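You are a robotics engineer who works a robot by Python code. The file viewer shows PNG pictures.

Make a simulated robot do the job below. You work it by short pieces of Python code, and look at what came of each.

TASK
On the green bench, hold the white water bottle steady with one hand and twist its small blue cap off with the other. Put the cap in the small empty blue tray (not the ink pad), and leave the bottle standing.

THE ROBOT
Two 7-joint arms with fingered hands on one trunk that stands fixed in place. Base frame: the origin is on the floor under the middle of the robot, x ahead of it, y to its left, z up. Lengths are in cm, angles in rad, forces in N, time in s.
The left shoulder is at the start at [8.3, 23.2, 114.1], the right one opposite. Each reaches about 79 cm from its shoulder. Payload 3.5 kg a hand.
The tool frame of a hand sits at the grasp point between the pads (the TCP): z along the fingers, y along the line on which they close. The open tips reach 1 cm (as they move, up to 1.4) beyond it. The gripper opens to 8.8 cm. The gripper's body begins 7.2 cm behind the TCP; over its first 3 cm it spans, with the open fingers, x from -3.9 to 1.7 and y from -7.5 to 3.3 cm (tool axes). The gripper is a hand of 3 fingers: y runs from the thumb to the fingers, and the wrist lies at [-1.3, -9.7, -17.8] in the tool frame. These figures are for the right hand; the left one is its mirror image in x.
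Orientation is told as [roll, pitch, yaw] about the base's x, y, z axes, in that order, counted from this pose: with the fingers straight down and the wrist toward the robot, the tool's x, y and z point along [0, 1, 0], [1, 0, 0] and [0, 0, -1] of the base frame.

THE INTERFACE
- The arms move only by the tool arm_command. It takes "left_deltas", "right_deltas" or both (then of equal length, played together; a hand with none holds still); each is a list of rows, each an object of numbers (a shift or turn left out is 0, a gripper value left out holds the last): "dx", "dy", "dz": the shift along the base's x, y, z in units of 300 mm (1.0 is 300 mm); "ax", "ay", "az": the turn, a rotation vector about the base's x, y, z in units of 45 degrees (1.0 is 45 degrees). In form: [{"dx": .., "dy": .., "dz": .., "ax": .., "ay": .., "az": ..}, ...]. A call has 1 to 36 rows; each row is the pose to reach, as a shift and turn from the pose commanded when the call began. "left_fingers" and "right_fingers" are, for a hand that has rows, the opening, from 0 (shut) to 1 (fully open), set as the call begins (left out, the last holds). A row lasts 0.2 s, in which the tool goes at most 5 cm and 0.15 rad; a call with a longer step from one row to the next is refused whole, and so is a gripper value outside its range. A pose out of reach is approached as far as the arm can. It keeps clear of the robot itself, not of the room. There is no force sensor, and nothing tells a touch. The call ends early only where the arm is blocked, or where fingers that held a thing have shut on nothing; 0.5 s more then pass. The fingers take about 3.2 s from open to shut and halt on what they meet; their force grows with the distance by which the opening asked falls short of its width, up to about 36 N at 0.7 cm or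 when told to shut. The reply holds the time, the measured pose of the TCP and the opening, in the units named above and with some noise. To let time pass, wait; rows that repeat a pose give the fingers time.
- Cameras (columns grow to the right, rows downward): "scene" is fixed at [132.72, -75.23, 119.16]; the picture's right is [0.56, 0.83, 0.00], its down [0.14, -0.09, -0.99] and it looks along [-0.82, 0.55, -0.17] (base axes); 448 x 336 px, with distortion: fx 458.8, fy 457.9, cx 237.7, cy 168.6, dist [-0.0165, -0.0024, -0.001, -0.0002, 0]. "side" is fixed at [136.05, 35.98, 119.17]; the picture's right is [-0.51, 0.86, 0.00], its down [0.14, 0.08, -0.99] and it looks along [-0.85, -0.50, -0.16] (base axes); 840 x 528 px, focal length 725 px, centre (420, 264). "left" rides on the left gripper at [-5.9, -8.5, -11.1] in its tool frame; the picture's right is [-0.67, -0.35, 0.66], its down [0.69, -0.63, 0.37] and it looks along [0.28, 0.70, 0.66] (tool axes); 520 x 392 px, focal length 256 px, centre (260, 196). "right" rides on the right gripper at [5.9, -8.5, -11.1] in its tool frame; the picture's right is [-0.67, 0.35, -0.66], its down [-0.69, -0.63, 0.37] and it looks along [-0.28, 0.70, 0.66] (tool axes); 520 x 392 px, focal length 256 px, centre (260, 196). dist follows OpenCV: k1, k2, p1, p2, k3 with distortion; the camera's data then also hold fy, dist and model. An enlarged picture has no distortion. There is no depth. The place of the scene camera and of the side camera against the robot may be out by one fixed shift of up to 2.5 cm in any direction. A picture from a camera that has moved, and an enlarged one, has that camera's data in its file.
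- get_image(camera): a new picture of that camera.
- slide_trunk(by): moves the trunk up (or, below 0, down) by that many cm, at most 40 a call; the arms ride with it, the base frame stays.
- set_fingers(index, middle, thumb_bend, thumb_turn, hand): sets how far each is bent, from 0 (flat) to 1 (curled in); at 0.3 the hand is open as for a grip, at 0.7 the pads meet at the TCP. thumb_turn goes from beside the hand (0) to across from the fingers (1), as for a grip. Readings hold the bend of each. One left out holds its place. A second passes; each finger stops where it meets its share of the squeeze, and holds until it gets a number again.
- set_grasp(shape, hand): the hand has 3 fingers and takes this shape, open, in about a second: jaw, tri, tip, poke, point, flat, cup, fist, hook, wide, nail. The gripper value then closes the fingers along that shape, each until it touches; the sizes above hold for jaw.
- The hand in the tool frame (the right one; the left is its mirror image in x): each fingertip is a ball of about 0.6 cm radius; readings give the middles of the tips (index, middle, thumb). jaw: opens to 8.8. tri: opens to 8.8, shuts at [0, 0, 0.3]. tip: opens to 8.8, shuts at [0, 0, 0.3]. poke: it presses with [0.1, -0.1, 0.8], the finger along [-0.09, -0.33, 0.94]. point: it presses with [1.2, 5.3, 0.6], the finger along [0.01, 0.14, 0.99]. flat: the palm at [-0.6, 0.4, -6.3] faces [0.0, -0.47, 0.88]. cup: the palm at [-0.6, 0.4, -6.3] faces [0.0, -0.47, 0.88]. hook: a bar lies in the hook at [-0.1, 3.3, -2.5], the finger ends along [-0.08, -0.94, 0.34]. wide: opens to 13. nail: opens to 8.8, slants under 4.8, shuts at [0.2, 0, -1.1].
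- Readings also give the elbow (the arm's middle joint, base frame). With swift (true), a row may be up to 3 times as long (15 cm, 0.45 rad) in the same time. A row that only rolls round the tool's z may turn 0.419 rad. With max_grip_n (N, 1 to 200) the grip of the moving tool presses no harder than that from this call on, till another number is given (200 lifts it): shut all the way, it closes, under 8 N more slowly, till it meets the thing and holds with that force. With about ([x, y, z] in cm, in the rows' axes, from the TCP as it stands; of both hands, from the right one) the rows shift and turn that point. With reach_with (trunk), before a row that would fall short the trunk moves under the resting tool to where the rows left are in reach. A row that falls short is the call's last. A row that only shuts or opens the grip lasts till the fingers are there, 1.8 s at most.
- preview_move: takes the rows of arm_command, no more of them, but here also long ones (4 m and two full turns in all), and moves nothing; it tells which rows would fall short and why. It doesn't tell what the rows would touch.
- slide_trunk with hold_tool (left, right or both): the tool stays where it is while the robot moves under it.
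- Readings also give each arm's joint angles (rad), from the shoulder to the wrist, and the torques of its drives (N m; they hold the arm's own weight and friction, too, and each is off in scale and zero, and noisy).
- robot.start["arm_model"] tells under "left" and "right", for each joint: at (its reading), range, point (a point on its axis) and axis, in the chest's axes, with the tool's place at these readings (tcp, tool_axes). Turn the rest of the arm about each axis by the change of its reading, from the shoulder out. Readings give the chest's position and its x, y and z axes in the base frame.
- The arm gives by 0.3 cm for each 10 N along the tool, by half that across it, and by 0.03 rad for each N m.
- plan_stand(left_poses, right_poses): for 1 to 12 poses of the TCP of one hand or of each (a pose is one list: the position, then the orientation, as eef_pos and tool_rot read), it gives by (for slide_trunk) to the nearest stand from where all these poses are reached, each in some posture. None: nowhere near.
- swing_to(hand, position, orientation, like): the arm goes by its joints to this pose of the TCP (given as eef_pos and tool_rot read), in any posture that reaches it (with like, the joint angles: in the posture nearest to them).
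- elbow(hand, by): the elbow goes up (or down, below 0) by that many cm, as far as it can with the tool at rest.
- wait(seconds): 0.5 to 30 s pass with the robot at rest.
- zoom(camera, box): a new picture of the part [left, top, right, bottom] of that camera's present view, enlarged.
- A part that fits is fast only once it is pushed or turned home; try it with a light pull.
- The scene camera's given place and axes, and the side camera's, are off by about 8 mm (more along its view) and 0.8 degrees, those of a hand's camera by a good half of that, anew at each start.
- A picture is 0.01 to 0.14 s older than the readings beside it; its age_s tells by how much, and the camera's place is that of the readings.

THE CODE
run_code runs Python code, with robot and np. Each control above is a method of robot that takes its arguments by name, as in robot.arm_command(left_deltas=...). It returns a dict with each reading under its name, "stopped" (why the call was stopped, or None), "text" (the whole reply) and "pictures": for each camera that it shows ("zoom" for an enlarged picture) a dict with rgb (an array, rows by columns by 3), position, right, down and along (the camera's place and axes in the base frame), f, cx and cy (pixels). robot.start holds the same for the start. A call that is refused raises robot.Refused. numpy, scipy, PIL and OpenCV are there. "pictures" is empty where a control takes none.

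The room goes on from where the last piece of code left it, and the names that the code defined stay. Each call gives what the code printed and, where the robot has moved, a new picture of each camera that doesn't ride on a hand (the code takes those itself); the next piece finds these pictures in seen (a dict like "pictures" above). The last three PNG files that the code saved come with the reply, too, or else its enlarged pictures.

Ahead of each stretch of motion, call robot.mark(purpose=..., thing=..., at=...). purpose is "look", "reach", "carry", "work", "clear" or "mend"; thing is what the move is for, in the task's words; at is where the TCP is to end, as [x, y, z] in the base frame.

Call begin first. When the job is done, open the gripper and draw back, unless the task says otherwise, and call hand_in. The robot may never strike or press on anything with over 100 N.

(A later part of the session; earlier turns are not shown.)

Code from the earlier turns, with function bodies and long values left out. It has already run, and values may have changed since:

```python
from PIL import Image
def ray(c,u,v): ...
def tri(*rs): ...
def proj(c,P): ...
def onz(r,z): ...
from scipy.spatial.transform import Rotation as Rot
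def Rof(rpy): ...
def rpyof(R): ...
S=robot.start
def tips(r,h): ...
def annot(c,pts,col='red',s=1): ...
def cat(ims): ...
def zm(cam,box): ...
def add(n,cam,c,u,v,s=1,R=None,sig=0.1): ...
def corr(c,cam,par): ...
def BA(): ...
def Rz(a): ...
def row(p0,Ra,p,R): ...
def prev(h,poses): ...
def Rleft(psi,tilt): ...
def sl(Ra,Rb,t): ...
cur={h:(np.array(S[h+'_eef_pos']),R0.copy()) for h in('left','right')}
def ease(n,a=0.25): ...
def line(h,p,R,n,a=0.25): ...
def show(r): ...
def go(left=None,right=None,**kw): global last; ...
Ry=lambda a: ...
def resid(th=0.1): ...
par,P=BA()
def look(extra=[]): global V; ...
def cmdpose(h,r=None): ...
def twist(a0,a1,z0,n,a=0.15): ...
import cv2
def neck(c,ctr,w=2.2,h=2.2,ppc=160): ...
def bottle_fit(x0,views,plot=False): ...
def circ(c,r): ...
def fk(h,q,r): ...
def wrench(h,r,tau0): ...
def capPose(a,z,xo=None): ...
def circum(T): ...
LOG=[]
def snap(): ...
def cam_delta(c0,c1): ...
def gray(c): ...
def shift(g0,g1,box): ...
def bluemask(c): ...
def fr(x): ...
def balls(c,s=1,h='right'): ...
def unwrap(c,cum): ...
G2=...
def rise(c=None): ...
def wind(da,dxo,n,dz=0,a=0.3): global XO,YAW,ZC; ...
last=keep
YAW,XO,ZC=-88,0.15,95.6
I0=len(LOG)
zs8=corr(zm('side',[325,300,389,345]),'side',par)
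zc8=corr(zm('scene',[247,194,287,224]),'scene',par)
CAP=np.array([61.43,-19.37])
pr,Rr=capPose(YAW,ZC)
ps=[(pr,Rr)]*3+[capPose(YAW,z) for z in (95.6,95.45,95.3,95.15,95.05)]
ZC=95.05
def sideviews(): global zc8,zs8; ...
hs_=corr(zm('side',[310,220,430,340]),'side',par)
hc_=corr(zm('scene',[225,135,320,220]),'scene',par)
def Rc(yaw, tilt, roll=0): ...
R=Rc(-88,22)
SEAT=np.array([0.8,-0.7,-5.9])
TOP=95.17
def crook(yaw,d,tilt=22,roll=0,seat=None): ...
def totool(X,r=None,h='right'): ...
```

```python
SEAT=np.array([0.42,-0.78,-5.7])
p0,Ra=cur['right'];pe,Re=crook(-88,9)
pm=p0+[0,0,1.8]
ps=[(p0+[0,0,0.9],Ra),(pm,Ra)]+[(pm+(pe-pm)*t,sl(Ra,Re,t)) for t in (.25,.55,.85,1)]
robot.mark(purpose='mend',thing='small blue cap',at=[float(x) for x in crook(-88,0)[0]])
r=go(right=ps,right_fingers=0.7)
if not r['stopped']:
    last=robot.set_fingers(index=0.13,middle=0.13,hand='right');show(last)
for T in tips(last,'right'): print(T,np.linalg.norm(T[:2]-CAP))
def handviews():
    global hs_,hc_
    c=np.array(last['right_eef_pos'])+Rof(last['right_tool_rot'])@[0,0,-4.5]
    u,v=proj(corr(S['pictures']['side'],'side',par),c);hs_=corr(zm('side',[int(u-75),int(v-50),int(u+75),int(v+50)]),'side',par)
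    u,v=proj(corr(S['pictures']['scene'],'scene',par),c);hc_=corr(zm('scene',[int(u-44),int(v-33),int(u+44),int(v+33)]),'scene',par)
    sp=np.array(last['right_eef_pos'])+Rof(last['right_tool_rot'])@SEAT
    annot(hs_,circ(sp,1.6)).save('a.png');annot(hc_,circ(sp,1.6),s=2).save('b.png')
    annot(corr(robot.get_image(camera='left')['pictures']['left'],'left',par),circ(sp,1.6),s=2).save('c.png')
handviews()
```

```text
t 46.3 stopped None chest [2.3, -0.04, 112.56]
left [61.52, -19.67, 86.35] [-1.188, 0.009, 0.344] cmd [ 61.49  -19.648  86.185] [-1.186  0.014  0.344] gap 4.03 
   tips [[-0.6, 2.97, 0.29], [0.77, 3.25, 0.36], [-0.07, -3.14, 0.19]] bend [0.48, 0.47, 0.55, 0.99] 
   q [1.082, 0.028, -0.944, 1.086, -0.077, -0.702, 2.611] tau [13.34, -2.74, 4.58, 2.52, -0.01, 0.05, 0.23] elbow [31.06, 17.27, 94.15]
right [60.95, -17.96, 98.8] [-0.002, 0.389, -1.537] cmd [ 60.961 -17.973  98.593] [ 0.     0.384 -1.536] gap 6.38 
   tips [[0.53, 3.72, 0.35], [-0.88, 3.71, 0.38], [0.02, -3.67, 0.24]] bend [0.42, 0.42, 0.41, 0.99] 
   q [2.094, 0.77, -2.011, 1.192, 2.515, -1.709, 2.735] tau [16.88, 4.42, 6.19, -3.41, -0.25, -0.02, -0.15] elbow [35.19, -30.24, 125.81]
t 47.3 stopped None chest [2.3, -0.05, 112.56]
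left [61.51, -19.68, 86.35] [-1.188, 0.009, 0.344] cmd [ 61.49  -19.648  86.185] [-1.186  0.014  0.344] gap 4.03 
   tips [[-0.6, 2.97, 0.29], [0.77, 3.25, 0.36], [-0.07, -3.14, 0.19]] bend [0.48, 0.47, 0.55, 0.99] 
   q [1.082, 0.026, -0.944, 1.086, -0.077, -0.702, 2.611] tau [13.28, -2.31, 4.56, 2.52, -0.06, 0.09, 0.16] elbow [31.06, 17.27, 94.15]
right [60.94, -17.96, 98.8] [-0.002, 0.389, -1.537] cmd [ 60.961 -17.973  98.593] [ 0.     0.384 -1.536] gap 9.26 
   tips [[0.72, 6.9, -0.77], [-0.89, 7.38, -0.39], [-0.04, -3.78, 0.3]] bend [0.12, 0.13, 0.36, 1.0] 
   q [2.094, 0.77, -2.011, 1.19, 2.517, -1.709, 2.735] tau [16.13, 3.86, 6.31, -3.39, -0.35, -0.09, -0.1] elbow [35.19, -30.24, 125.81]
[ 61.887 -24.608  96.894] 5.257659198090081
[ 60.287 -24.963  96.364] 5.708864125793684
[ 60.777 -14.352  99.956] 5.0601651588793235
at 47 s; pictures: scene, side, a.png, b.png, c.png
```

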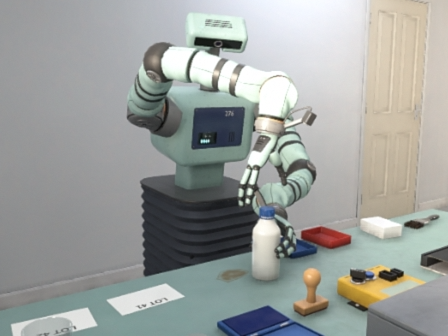

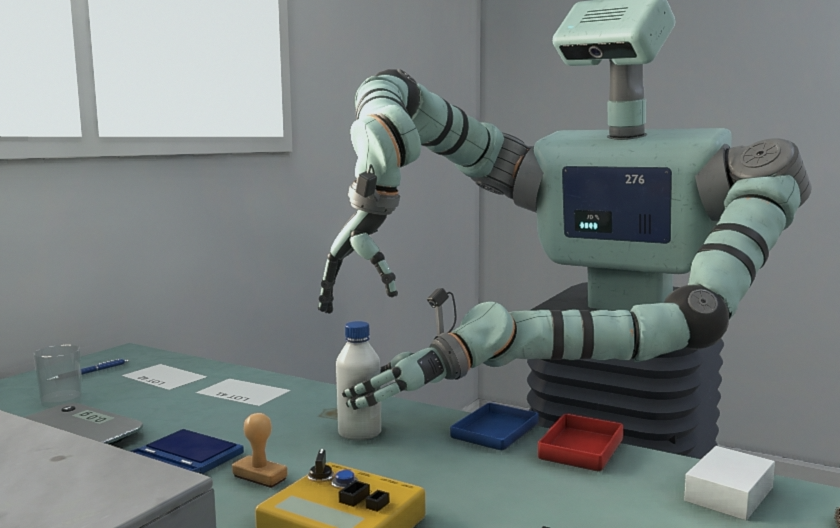

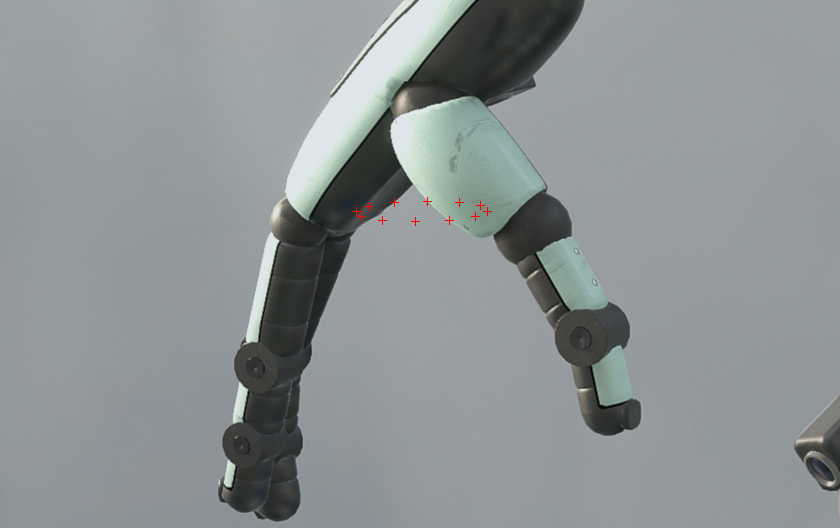

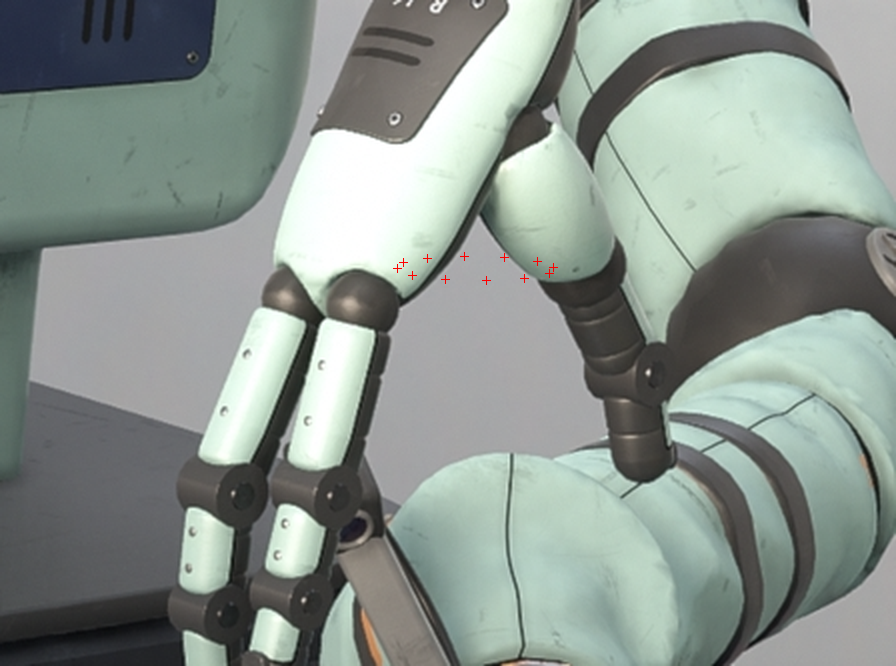

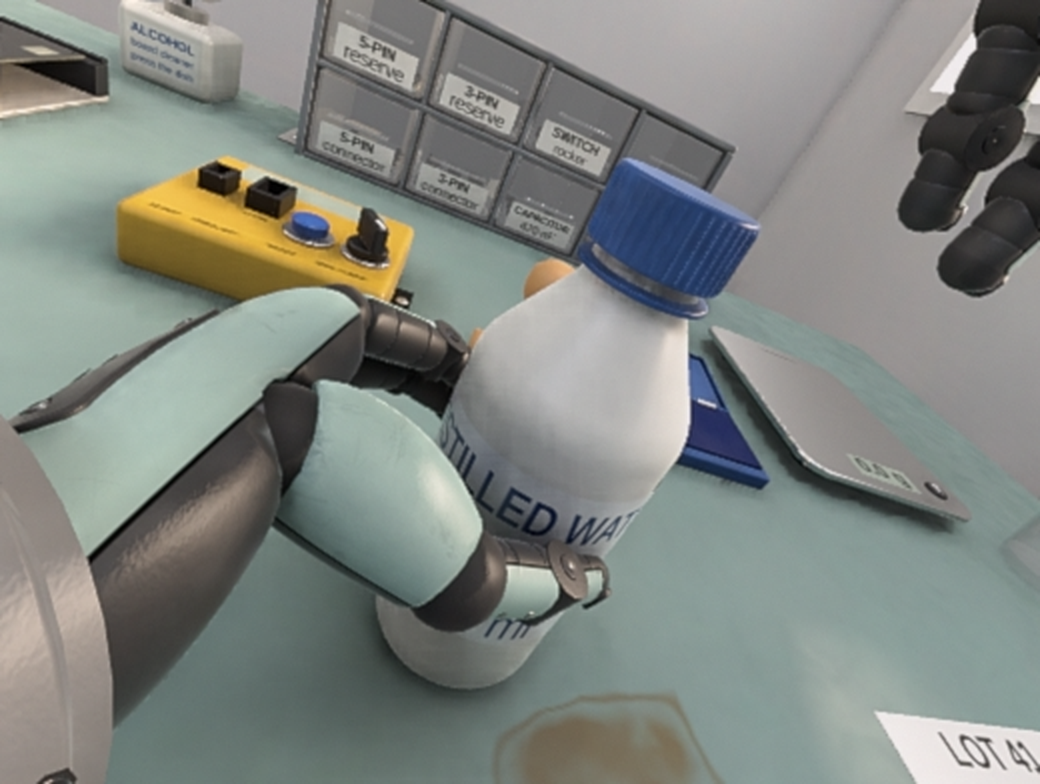

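```python
J={}
for n,a,b in (('CMC',(432,118),(512,145)),('tMCP',(533,229),(579,262)),('ttip',(606,412),(641,454)),('iMCP',(299,221),(362,304)),('itip',(246,490),(272,660))):
    t=tri(ray(hs_,*a),ray(hc_,b[0]/2,b[1]/2));J[n]=t[0];print(n,t[0],totool(t[0]),round(t[1][0],2))
sideviews()
annot(zm('right',[260,120,480,340]),[],s=2).save('b.png')
print(cmdpose('right'))
```

```text
CMC [ 61.783 -18.768 106.82 ] [ 0.799 -2.269 -7.74 ] 0.07
tMCP [ 61.049 -16.369 104.156] [ 0.154 -3.499 -4.354] 0.03
ttip [ 60.871 -14.434  99.833] [ 0.051 -3.654  0.382] 0.05
iMCP [ 62.013 -22.685 103.983] [ 0.9    2.438 -6.603] 0.03
itip [ 61.837 -24.686  96.928] [ 0.668  6.959 -0.83 ] 0.07
[ 61.013 -17.98   98.645]
at 47 s; pictures: scene, side, c.png, b.png
```

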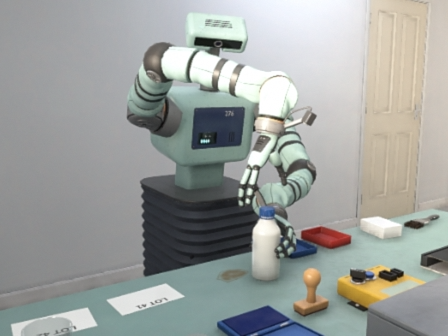

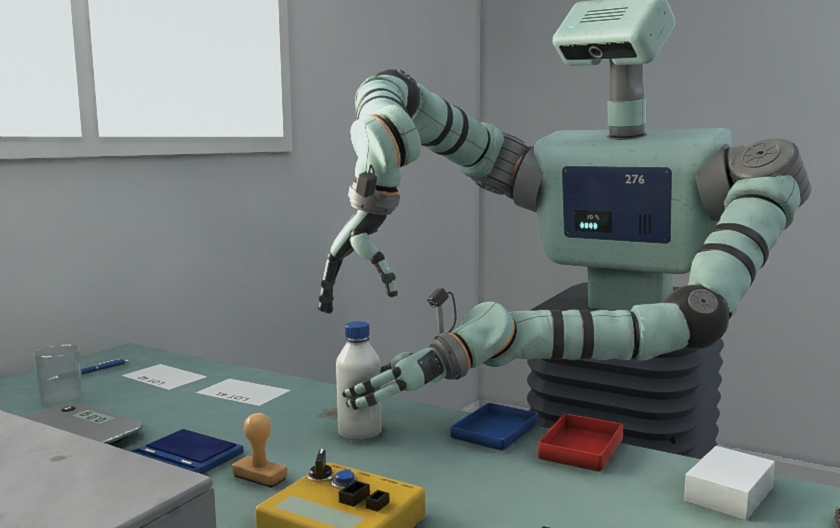

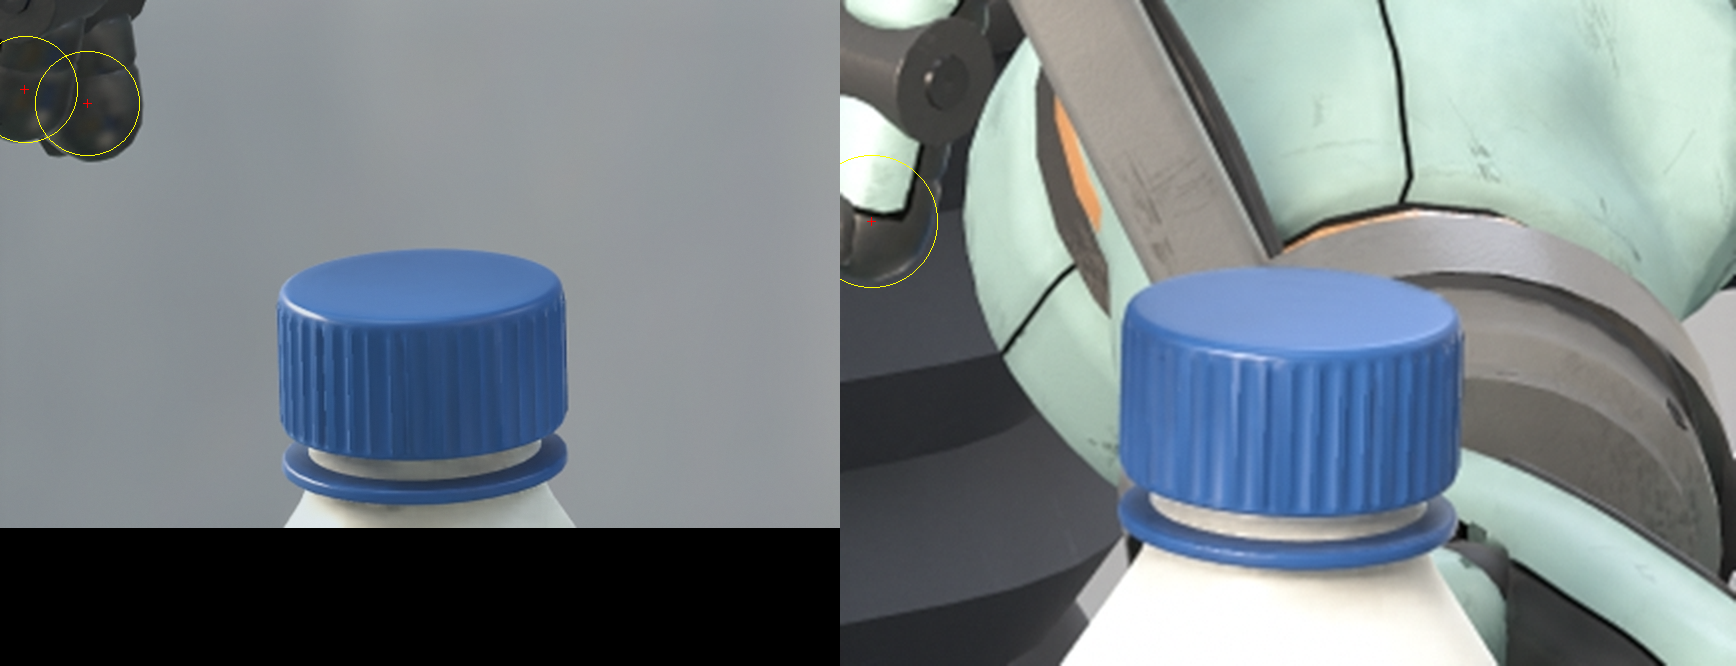

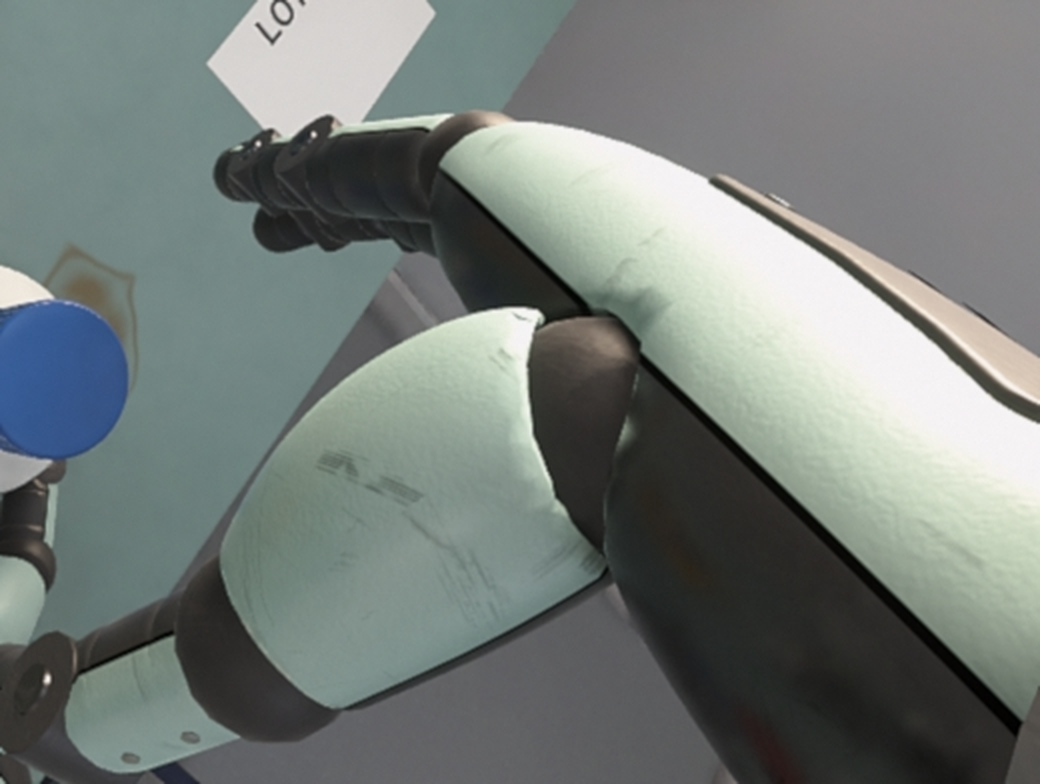

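```python
cur['right']=(cmdpose('right'),cur['right'][1])
CAP=np.array([61.47,-19.42]);SEAT=np.array([0.28,-0.78,-5.7]);tr0=np.array(last['right_joint torques'])
snap();I0=len(LOG)
ps=line('right',*crook(-88,0.5),7,0.3)+[crook(-88,d) for d in (0.1,-0.3,-0.7)];D=-0.7;YAW=-88
robot.mark(purpose='mend',thing='small blue cap',at=[float(x) for x in ps[-1][0]])
r=go(right=ps)
snap();rise();print(cam_delta(LOG[I0-1][3],LOG[-1][3]));handviews()
```

```text
circ (array([-1.705,  1.706]), np.float64(5.732719532113031))
wL [-1.324  1.306  4.484  0.115  0.052  0.059] wR [0. 0. 0. 0. 0. 0.]
t 49.5 stopped None chest [2.29, -0.1, 112.56]
left [61.4, -19.71, 86.35] [-1.189, 0.008, 0.343] cmd [ 61.49  -19.648  86.185] [-1.186  0.014  0.344] gap 4.03 
   tips [[-0.6, 2.97, 0.29], [0.77, 3.25, 0.36], [-0.02, -3.01, 0.19]] bend [0.48, 0.47, 0.55, 1.0] 
   q [1.084, 0.024, -0.944, 1.075, -0.086, -0.693, 2.615] tau [13.47, -2.87, 4.95, 3.37, -0.18, 0.13, 0.2] elbow [31.02, 17.42, 94.05]
right [61.1, -18.04, 89.56] [0.004, 0.387, -1.537] cmd [ 61.141 -18.019  88.893] [ 0.     0.384 -1.536] gap 9.34 
   tips [[0.72, 6.9, -0.77], [-0.89, 7.38, -0.39], [-0.02, -3.8, 0.29]] bend [0.12, 0.13, 0.33, 1.0] 
   q [1.929, 0.712, -2.012, 1.183, 2.347, -1.522, 2.719] tau [7.39, 0.99, 1.86, -0.96, 0.04, 0.13, -0.2] elbow [36.98, -29.68, 120.75]
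circ (array([-1.709,  1.692]), np.float64(5.746275686331022))
wL [ 1.631 -0.309  2.377  0.094  0.12  -0.152] wR [-1.61   0.606 18.094 -0.112 -0.256 -0.022]
neck [0.393 0.612 0.888] 0.49509236091558073 [ 6. -2.] 0.91155344
(array([-0.07 ,  0.006,  0.012]), array([-1.409, -2.105,  0.175]))
at 50 s; pictures: scene, side, a.png, b.png, c.png
```

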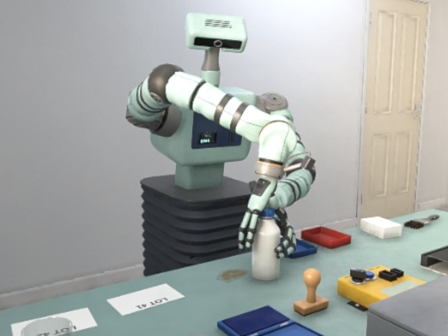

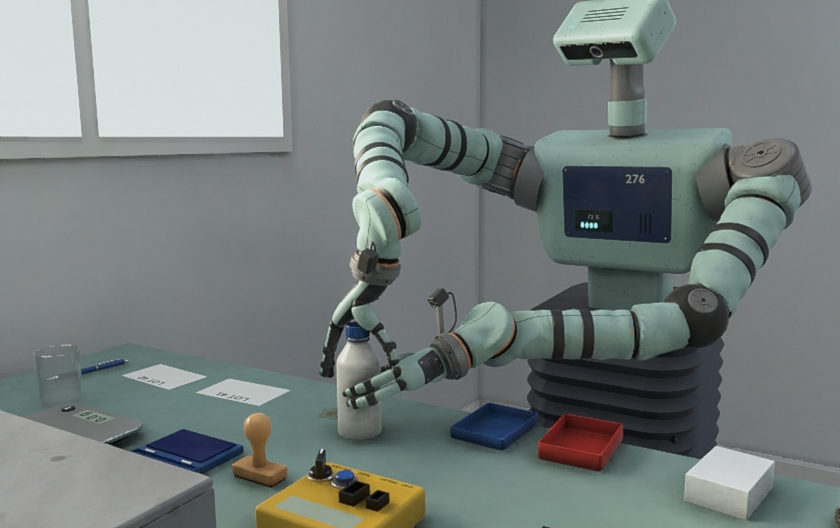

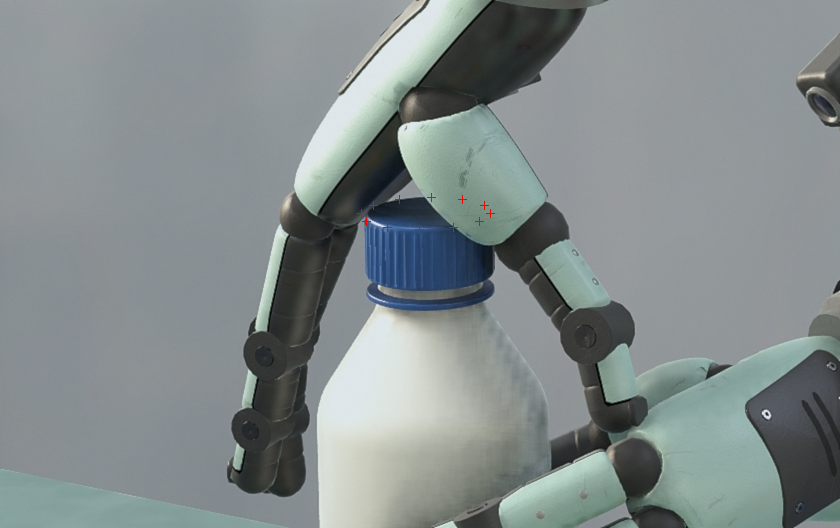

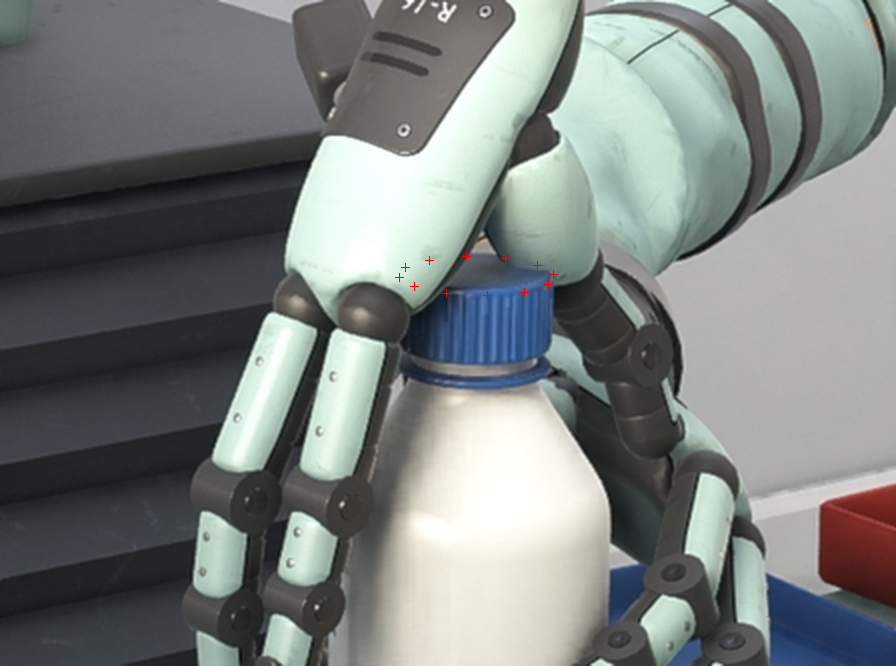

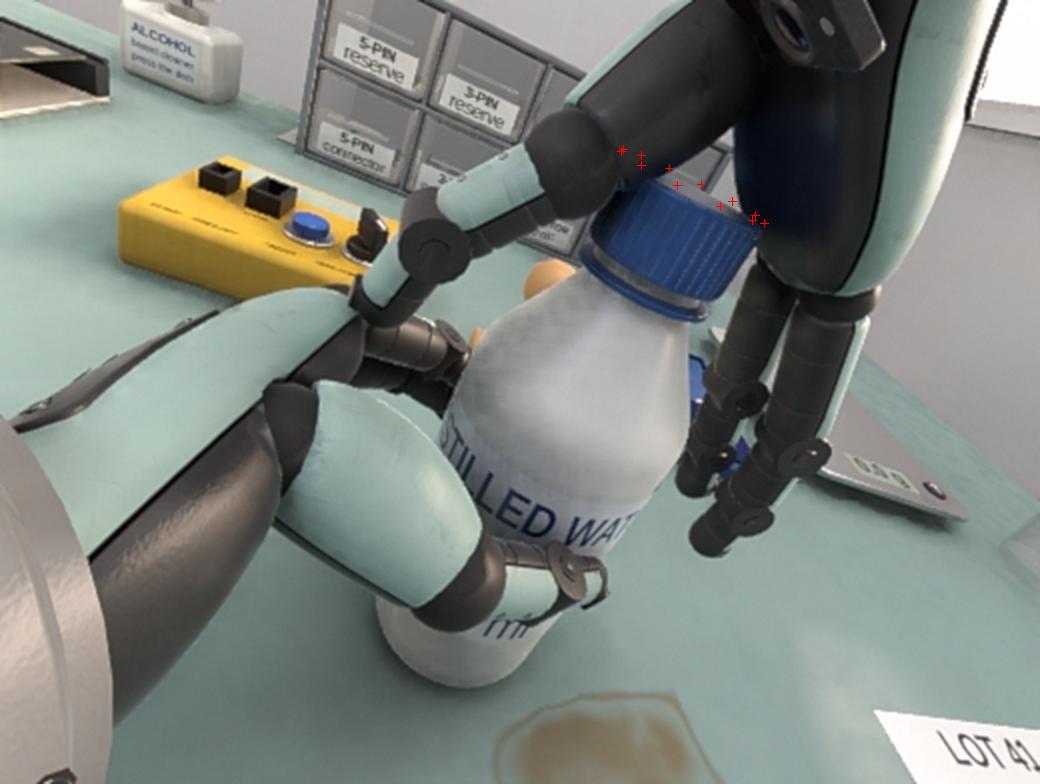

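```python
def cwind(da,dd,n,dseat=(0,0,0),lead=0):
    global YAW,D,SEAT
    e=ease(n,0.3);ds=np.array(dseat,float)
    ta=np.r_[np.zeros(lead),ease(n-lead,0.3)]
    ps=[crook(YAW+da*a,D+dd*t,seat=SEAT+ds*a) for t,a in zip(e,ta)]
    robot.mark(purpose='work',thing='small blue cap',at=[float(x) for x in ps[-1][0]])
    r=go(right=ps);YAW+=da;D+=dd;SEAT=SEAT+ds
    handviews();cat([Image.open('a.png'),Image.open('b.png')]).save('d.png')
    snap();rise();print(cam_delta(LOG[I0-1][3],LOG[-1][3]));Image.open('d.png').save('b.png')
cwind(5,-1.35,7,lead=4)
```

```text
t 51.3 stopped None chest [1.85, 0.03, 112.64]
left [61.28, -19.59, 86.28] [-1.195, 0.008, 0.344] cmd [ 61.49  -19.648  86.185] [-1.186  0.014  0.344] gap 4.03 
   tips [[-0.6, 2.97, 0.29], [0.77, 3.25, 0.36], [-0.14, -2.96, 0.15]] bend [0.48, 0.47, 0.55, 1.0] 
   q [1.086, 0.017, -0.942, 1.054, -0.098, -0.674, 2.621] tau [13.69, -3.29, 4.97, 3.81, -0.25, 0.29, 0.18] elbow [31.02, 17.14, 94.44]
right [61.16, -18.01, 89.43] [0.015, 0.383, -1.453] cmd [ 61.02  -18.053  87.543] [ 0.     0.384 -1.449] gap 9.6 
   tips [[0.72, 6.9, -0.77], [-0.89, 7.38, -0.39], [0.06, -4.15, 0.23]] bend [0.12, 0.13, 0.33, 1.0] 
   q [1.911, 0.719, -1.993, 1.182, 2.3, -1.501, 2.641] tau [-9.78, -3.16, -8.4, 3.68, 0.97, -0.02, -0.48] elbow [37.03, -30.11, 120.32]
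circ (array([-1.765,  1.504]), np.float64(5.941106449637518))
wL [ 2.385 -0.391  1.819  0.141  0.212 -0.087] wR [-1.706  5.529 52.037 -0.769 -0.698 -0.122]
neck [0.399 0.614 0.889] 0.4897821342923707 [11. -1.] 0.8800831
(array([-0.133,  0.014, -0.037]), array([-6.17 , -5.601, -0.125]))
at 51 s; pictures: scene, side, a.png, c.png, b.png
```

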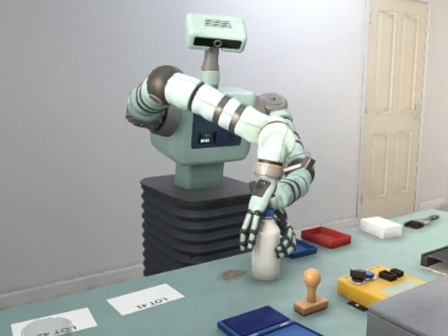

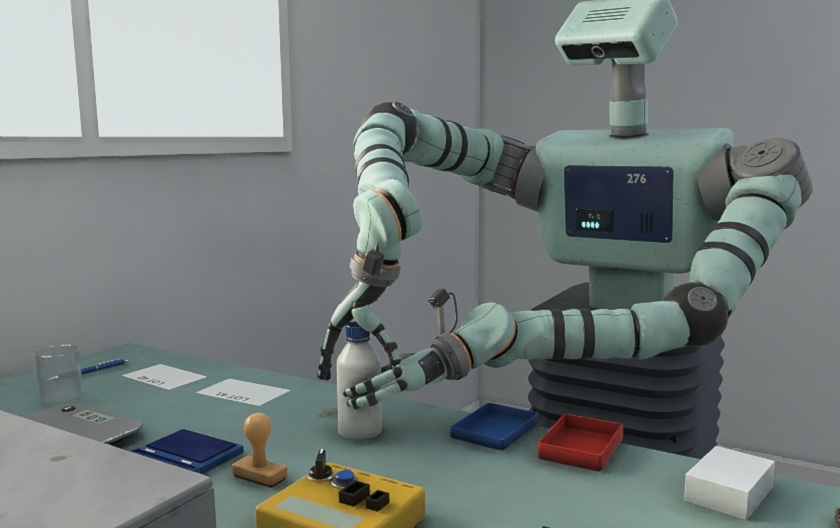

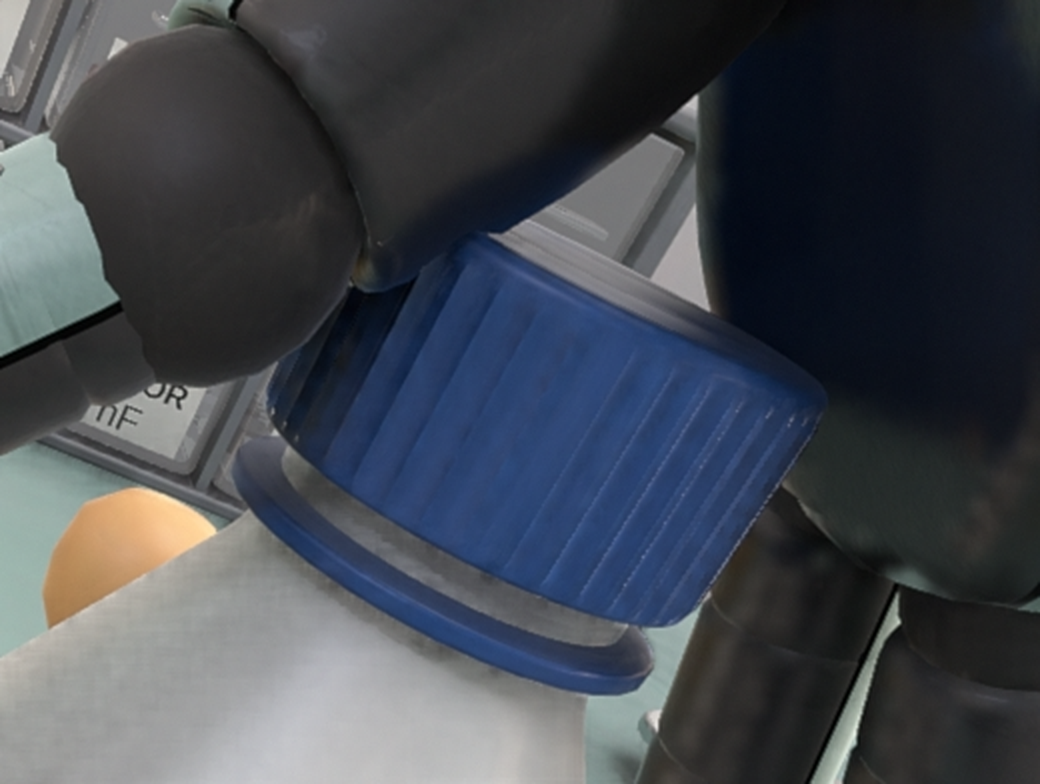

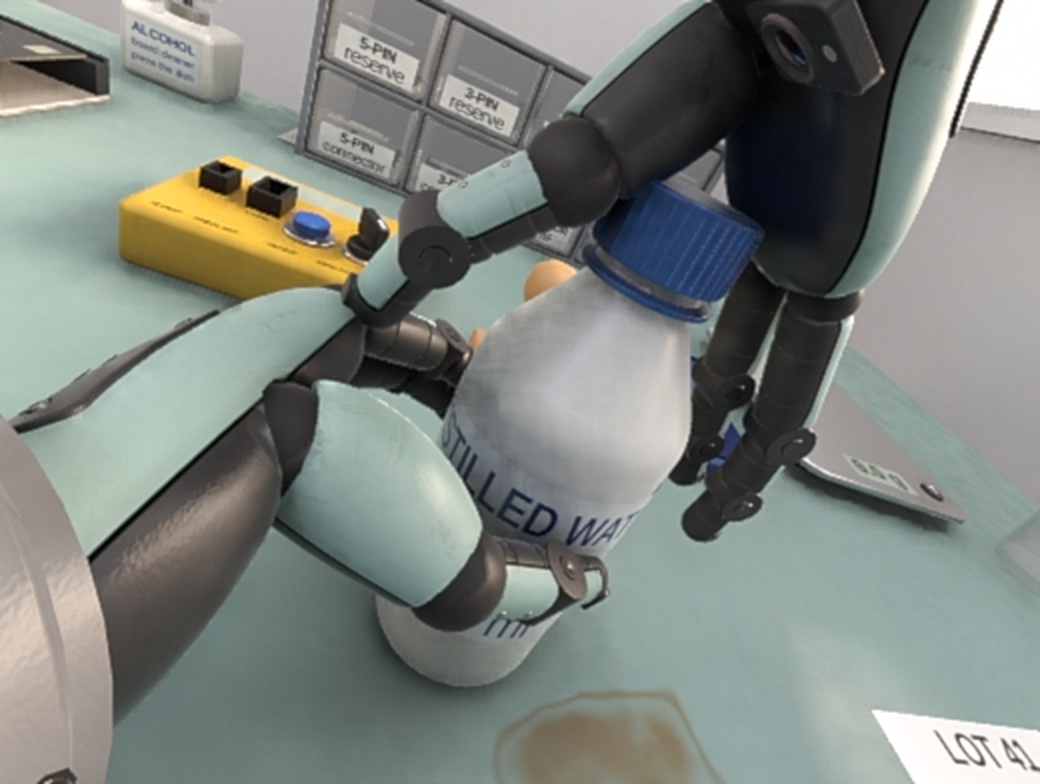

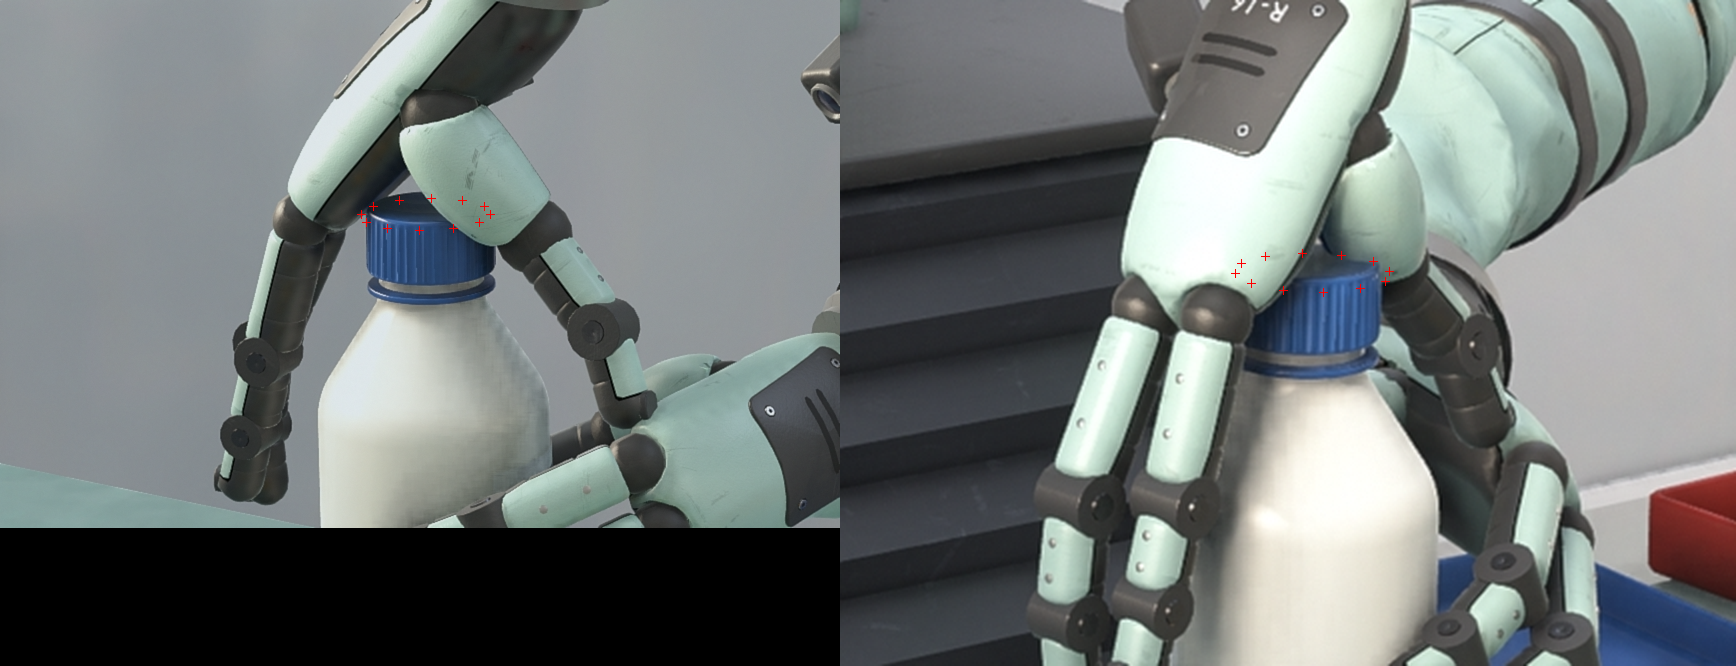

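```python
def defl():
    return Rot.from_matrix(Rof(last['right_tool_rot'])@cur['right'][1].T).as_rotvec()/0.03,np.array(last['right_eef_pos'])-cur['right'][0]
cwind(7,-0.15,4,dseat=(0.15,0,0));print(defl())
```

```text
t 52.3 stopped None chest [1.97, 0.09, 112.4]
left [61.26, -19.57, 86.28] [-1.194, 0.003, 0.344] cmd [ 61.49  -19.648  86.185] [-1.186  0.014  0.344] gap 4.03 
   tips [[-0.6, 2.97, 0.29], [0.77, 3.25, 0.36], [-0.14, -2.96, 0.15]] bend [0.48, 0.47, 0.55, 0.99] 
   q [1.086, 0.017, -0.942, 1.063, -0.098, -0.686, 2.62] tau [14.5, -2.36, 6.25, 4.01, -0.27, 0.11, 0.37] elbow [31.27, 17.1, 94.12]
right [60.91, -18.02, 89.48] [0.012, 0.382, -1.333] cmd [ 60.711 -18.154  87.393] [ 0.     0.384 -1.326] gap 9.7 
   tips [[0.72, 6.9, -0.77], [-0.89, 7.38, -0.39], [0.32, -4.18, 0.19]] bend [0.12, 0.13, 0.33, 1.0] 
   q [1.925, 0.737, -2.007, 1.216, 2.267, -1.456, 2.527] tau [-11.2, -2.26, -10.1, 5.27, 1.19, -0.54, -0.82] elbow [37.03, -30.43, 120.85]
circ (array([-1.783,  1.443]), np.float64(6.003693916727786))
wL [ 2.344 -2.81  -1.229  0.035 -0.126 -0.148] wR [ 5.768  9.526 53.193 -1.45   0.171 -0.532]
neck [0.837] 0.0 [ 198. -129.] 0.79206216
(array([-0.163,  0.036, -0.064]), array([-4.587, -8.469,  1.805]))
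(array([ 0.025, -0.376, -0.368]), array([0.199, 0.134, 2.087]))
at 52 s; pictures: scene, side, a.png, c.png, b.png
```

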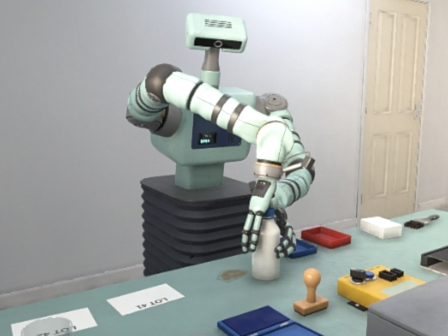

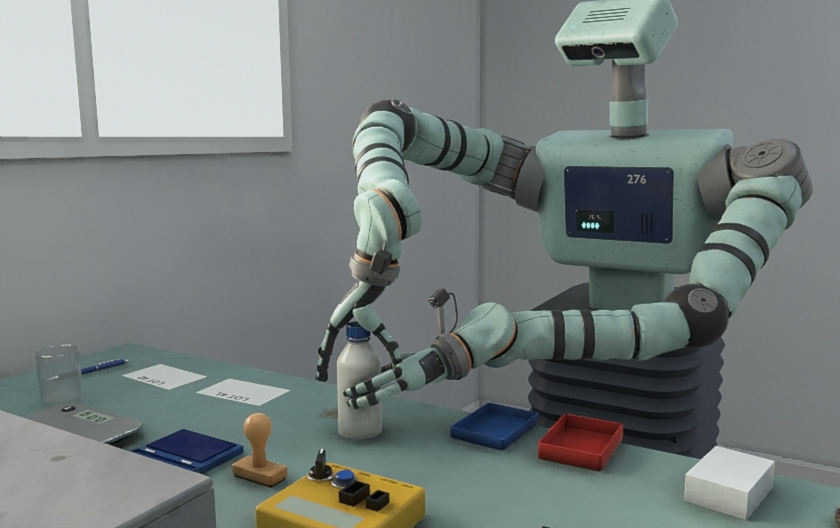

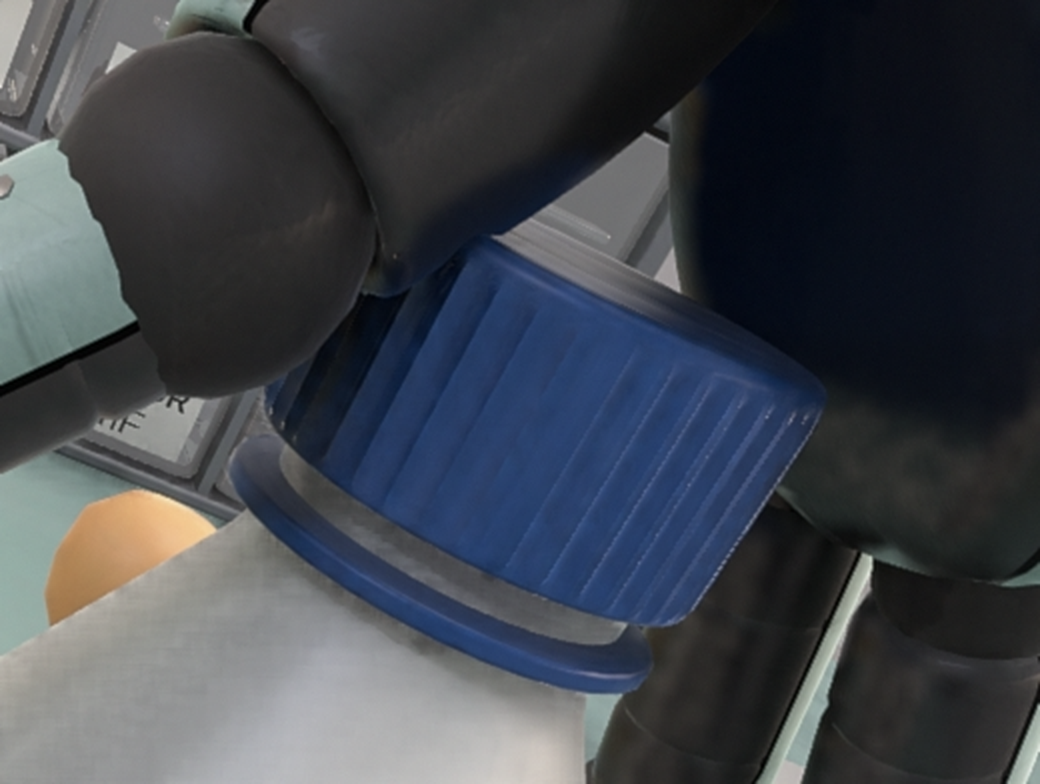

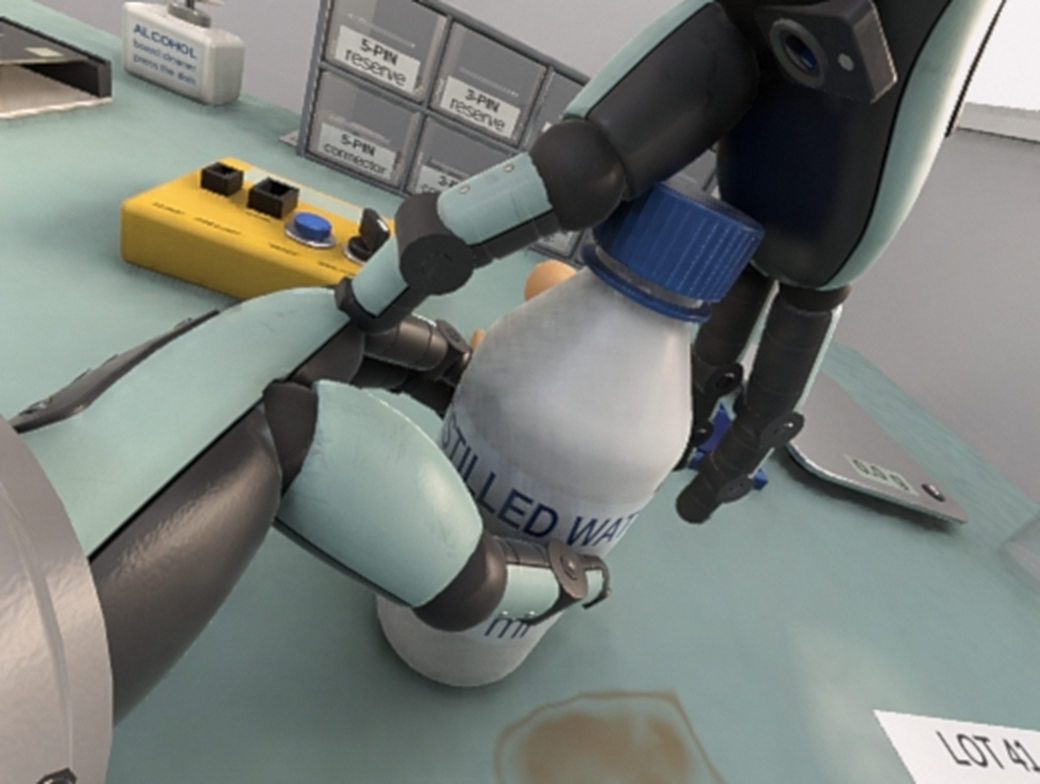

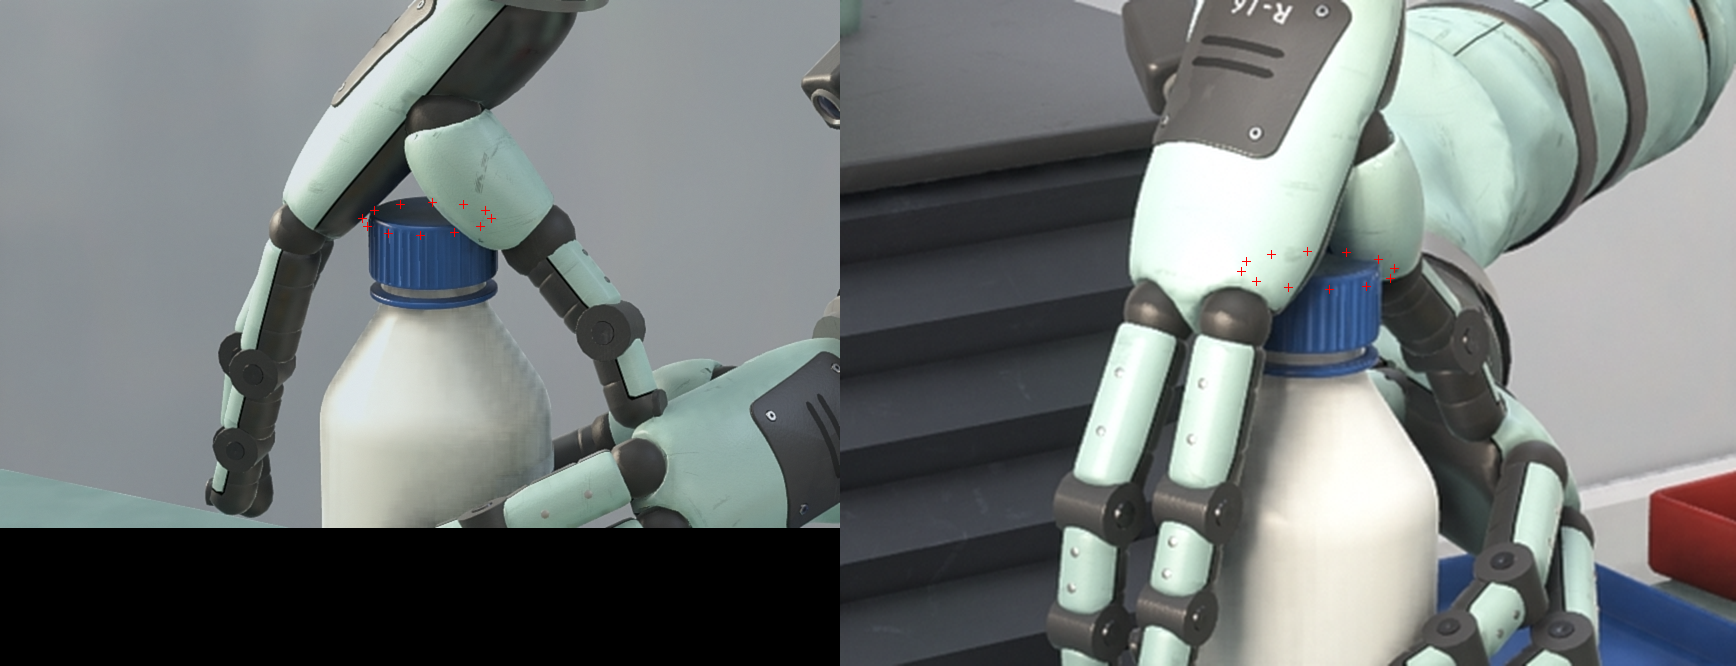

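```python
def rise(c=None):
    c=c or LOG[-1][1]
    def chrom(c):
        a=c['rgb'].astype(np.float32)+3;return np.clip(a[...,0]/a[...,2],0.5,0.95)
    a=chrom(LOG[0][1])[322:360,230:285];cc=cv2.matchTemplate(chrom(c)[280:392,190:330],a,cv2.TM_CCOEFF_NORMED);j=np.unravel_index(cc.argmax(),cc.shape);cum=np.array([j[1]+190-230,j[0]+280-322],float)
    W=cv2.remap(c['rgb'],G2[...,0]+np.float32(cum[0]),G2[...,1]+np.float32(cum[1]),cv2.INTER_CUBIC).astype(float)
    f=np.median(W[...,0]/(W[...,2]+1e-3),1);t_=0.75
    cr=np.array([j+(t_-f[j])/(f[j+1]-f[j]) for j in range(239) if (f[j]-t_)*(f[j+1]-t_)<0])/200;print('neck',cr,cr[-1]-cr[0] if len(cr) else None,cum,cc.max())
    return cum
rise()
cwind(10,-0.55,6,dseat=(0.0,0,0),lead=2);print(defl())
```

```text
neck [0.4   0.613 0.888] 0.4881419430227214 [ 9. -2.] 0.9963901
t 53.2 stopped stopped in row 3 (right hand): the arm was blocked; the commanded pose is now the measured one chest [2.4, 0.08, 112.38]
left [61.32, -19.69, 86.3] [-1.191, -0.002, 0.347] cmd [ 61.49  -19.648  86.185] [-1.186  0.014  0.344] gap 4.03 
   tips [[-0.6, 2.97, 0.29], [0.77, 3.15, 0.35], [-0.2, -3.06, 0.21]] bend [0.48, 0.47, 0.55, 0.98] 
   q [1.08, 0.019, -0.939, 1.079, -0.105, -0.698, 2.62] tau [14.03, -2.34, 5.25, 2.81, -0.14, 0.13, 0.4] elbow [30.83, 17.09, 94.2]
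right [61.18, -18.13, 89.63] [0.011, 0.379, -1.333] cmd [ 60.503 -18.305  86.843] [ 0.     0.384 -1.152] gap 9.42 
   tips [[0.72, 6.9, -0.77], [-0.89, 7.38, -0.39], [-0.04, -3.89, 0.15]] bend [0.12, 0.13, 0.33, 1.0] 
   q [1.937, 0.74, -2.007, 1.223, 2.271, -1.466, 2.534] tau [10.94, 5.31, 2.52, -2.41, -0.3, -0.24, -0.11] elbow [36.92, -30.39, 121.14]
time_s: 53.2
left_eef_pos: [61.32, -19.69, 86.3]
left_tool_rot: [-1.191, -0.002, 0.347]
left_finger_gap: 4.03
left_shape: jaw
left_bend: [0.48, 0.47, 0.55, 0.98]
left_fingertips: [[-0.6, 2.97, 0.29], [0.77, 3.15, 0.35], [-0.2, -3.06, 0.21]]
left_joint angles: [1.08, 0.019, -0.939, 1.079, -0.105, -0.698, 2.62]
left_joint torques: [14.03, -2.34, 5.25, 2.81, -0.14, 0.13, 0.4]
left_elbow: [30.83, 17.09, 94.2]
right_eef_pos: [61.18, -18.13, 89.63]
right_tool_rot: [0.011, 0.379, -1.333]
right_finger_gap: 9.42
right_shape: fingers
right_bend: [0.12, 0.13, 0.33, 1.0]
right_fingertips: [[0.72, 6.9, -0.77], [-0.89, 7.38, -0.39], [-0.04, -3.89, 0.15]]
right_joint angles: [1.937, 0.74, -2.007, 1.223, 2.271, -1.466, 2.534]
right_joint torques: [10.94, 5.31, 2.52, -2.41, -0.3, -0.24, -0.11]
right_elbow: [36.92, -30.39, 121.14]
right joints allow a turn about the tool's z of: [0.524, -1.396]
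trunk travel left (down, up): [-20.2, 25.2]
chest position: [2.4, 0.08, 112.38]
chest axes: [[0.9853, -0.0001, -0.1706], [0.0, 1.0, -0.0002], [0.1706, 0.0002, 0.9853]]
stopped in row 3 (right hand): the arm was blocked; the commanded pose is now the measured one
circ (array([-1.722,  1.65 ]), np.float64(5.789830921812805))
wL [-2.048  1.788  3.433  0.316  0.145 -0.212] wR [ 3.465  6.488  8.865 -1.005  0.692 -0.153]
neck [0.393 0.622 0.887] 0.49445859685297316 [ 20. -10.] 0.9885034
(array([-0.02 , -0.085, -0.23 ]), array([ -2.908, -17.516,   4.143]))
(array([-0.047, -0.376, -6.173]), array([0.677, 0.175, 2.787]))
at 53 s; pictures: scene, side, a.png, c.png, b.png
```

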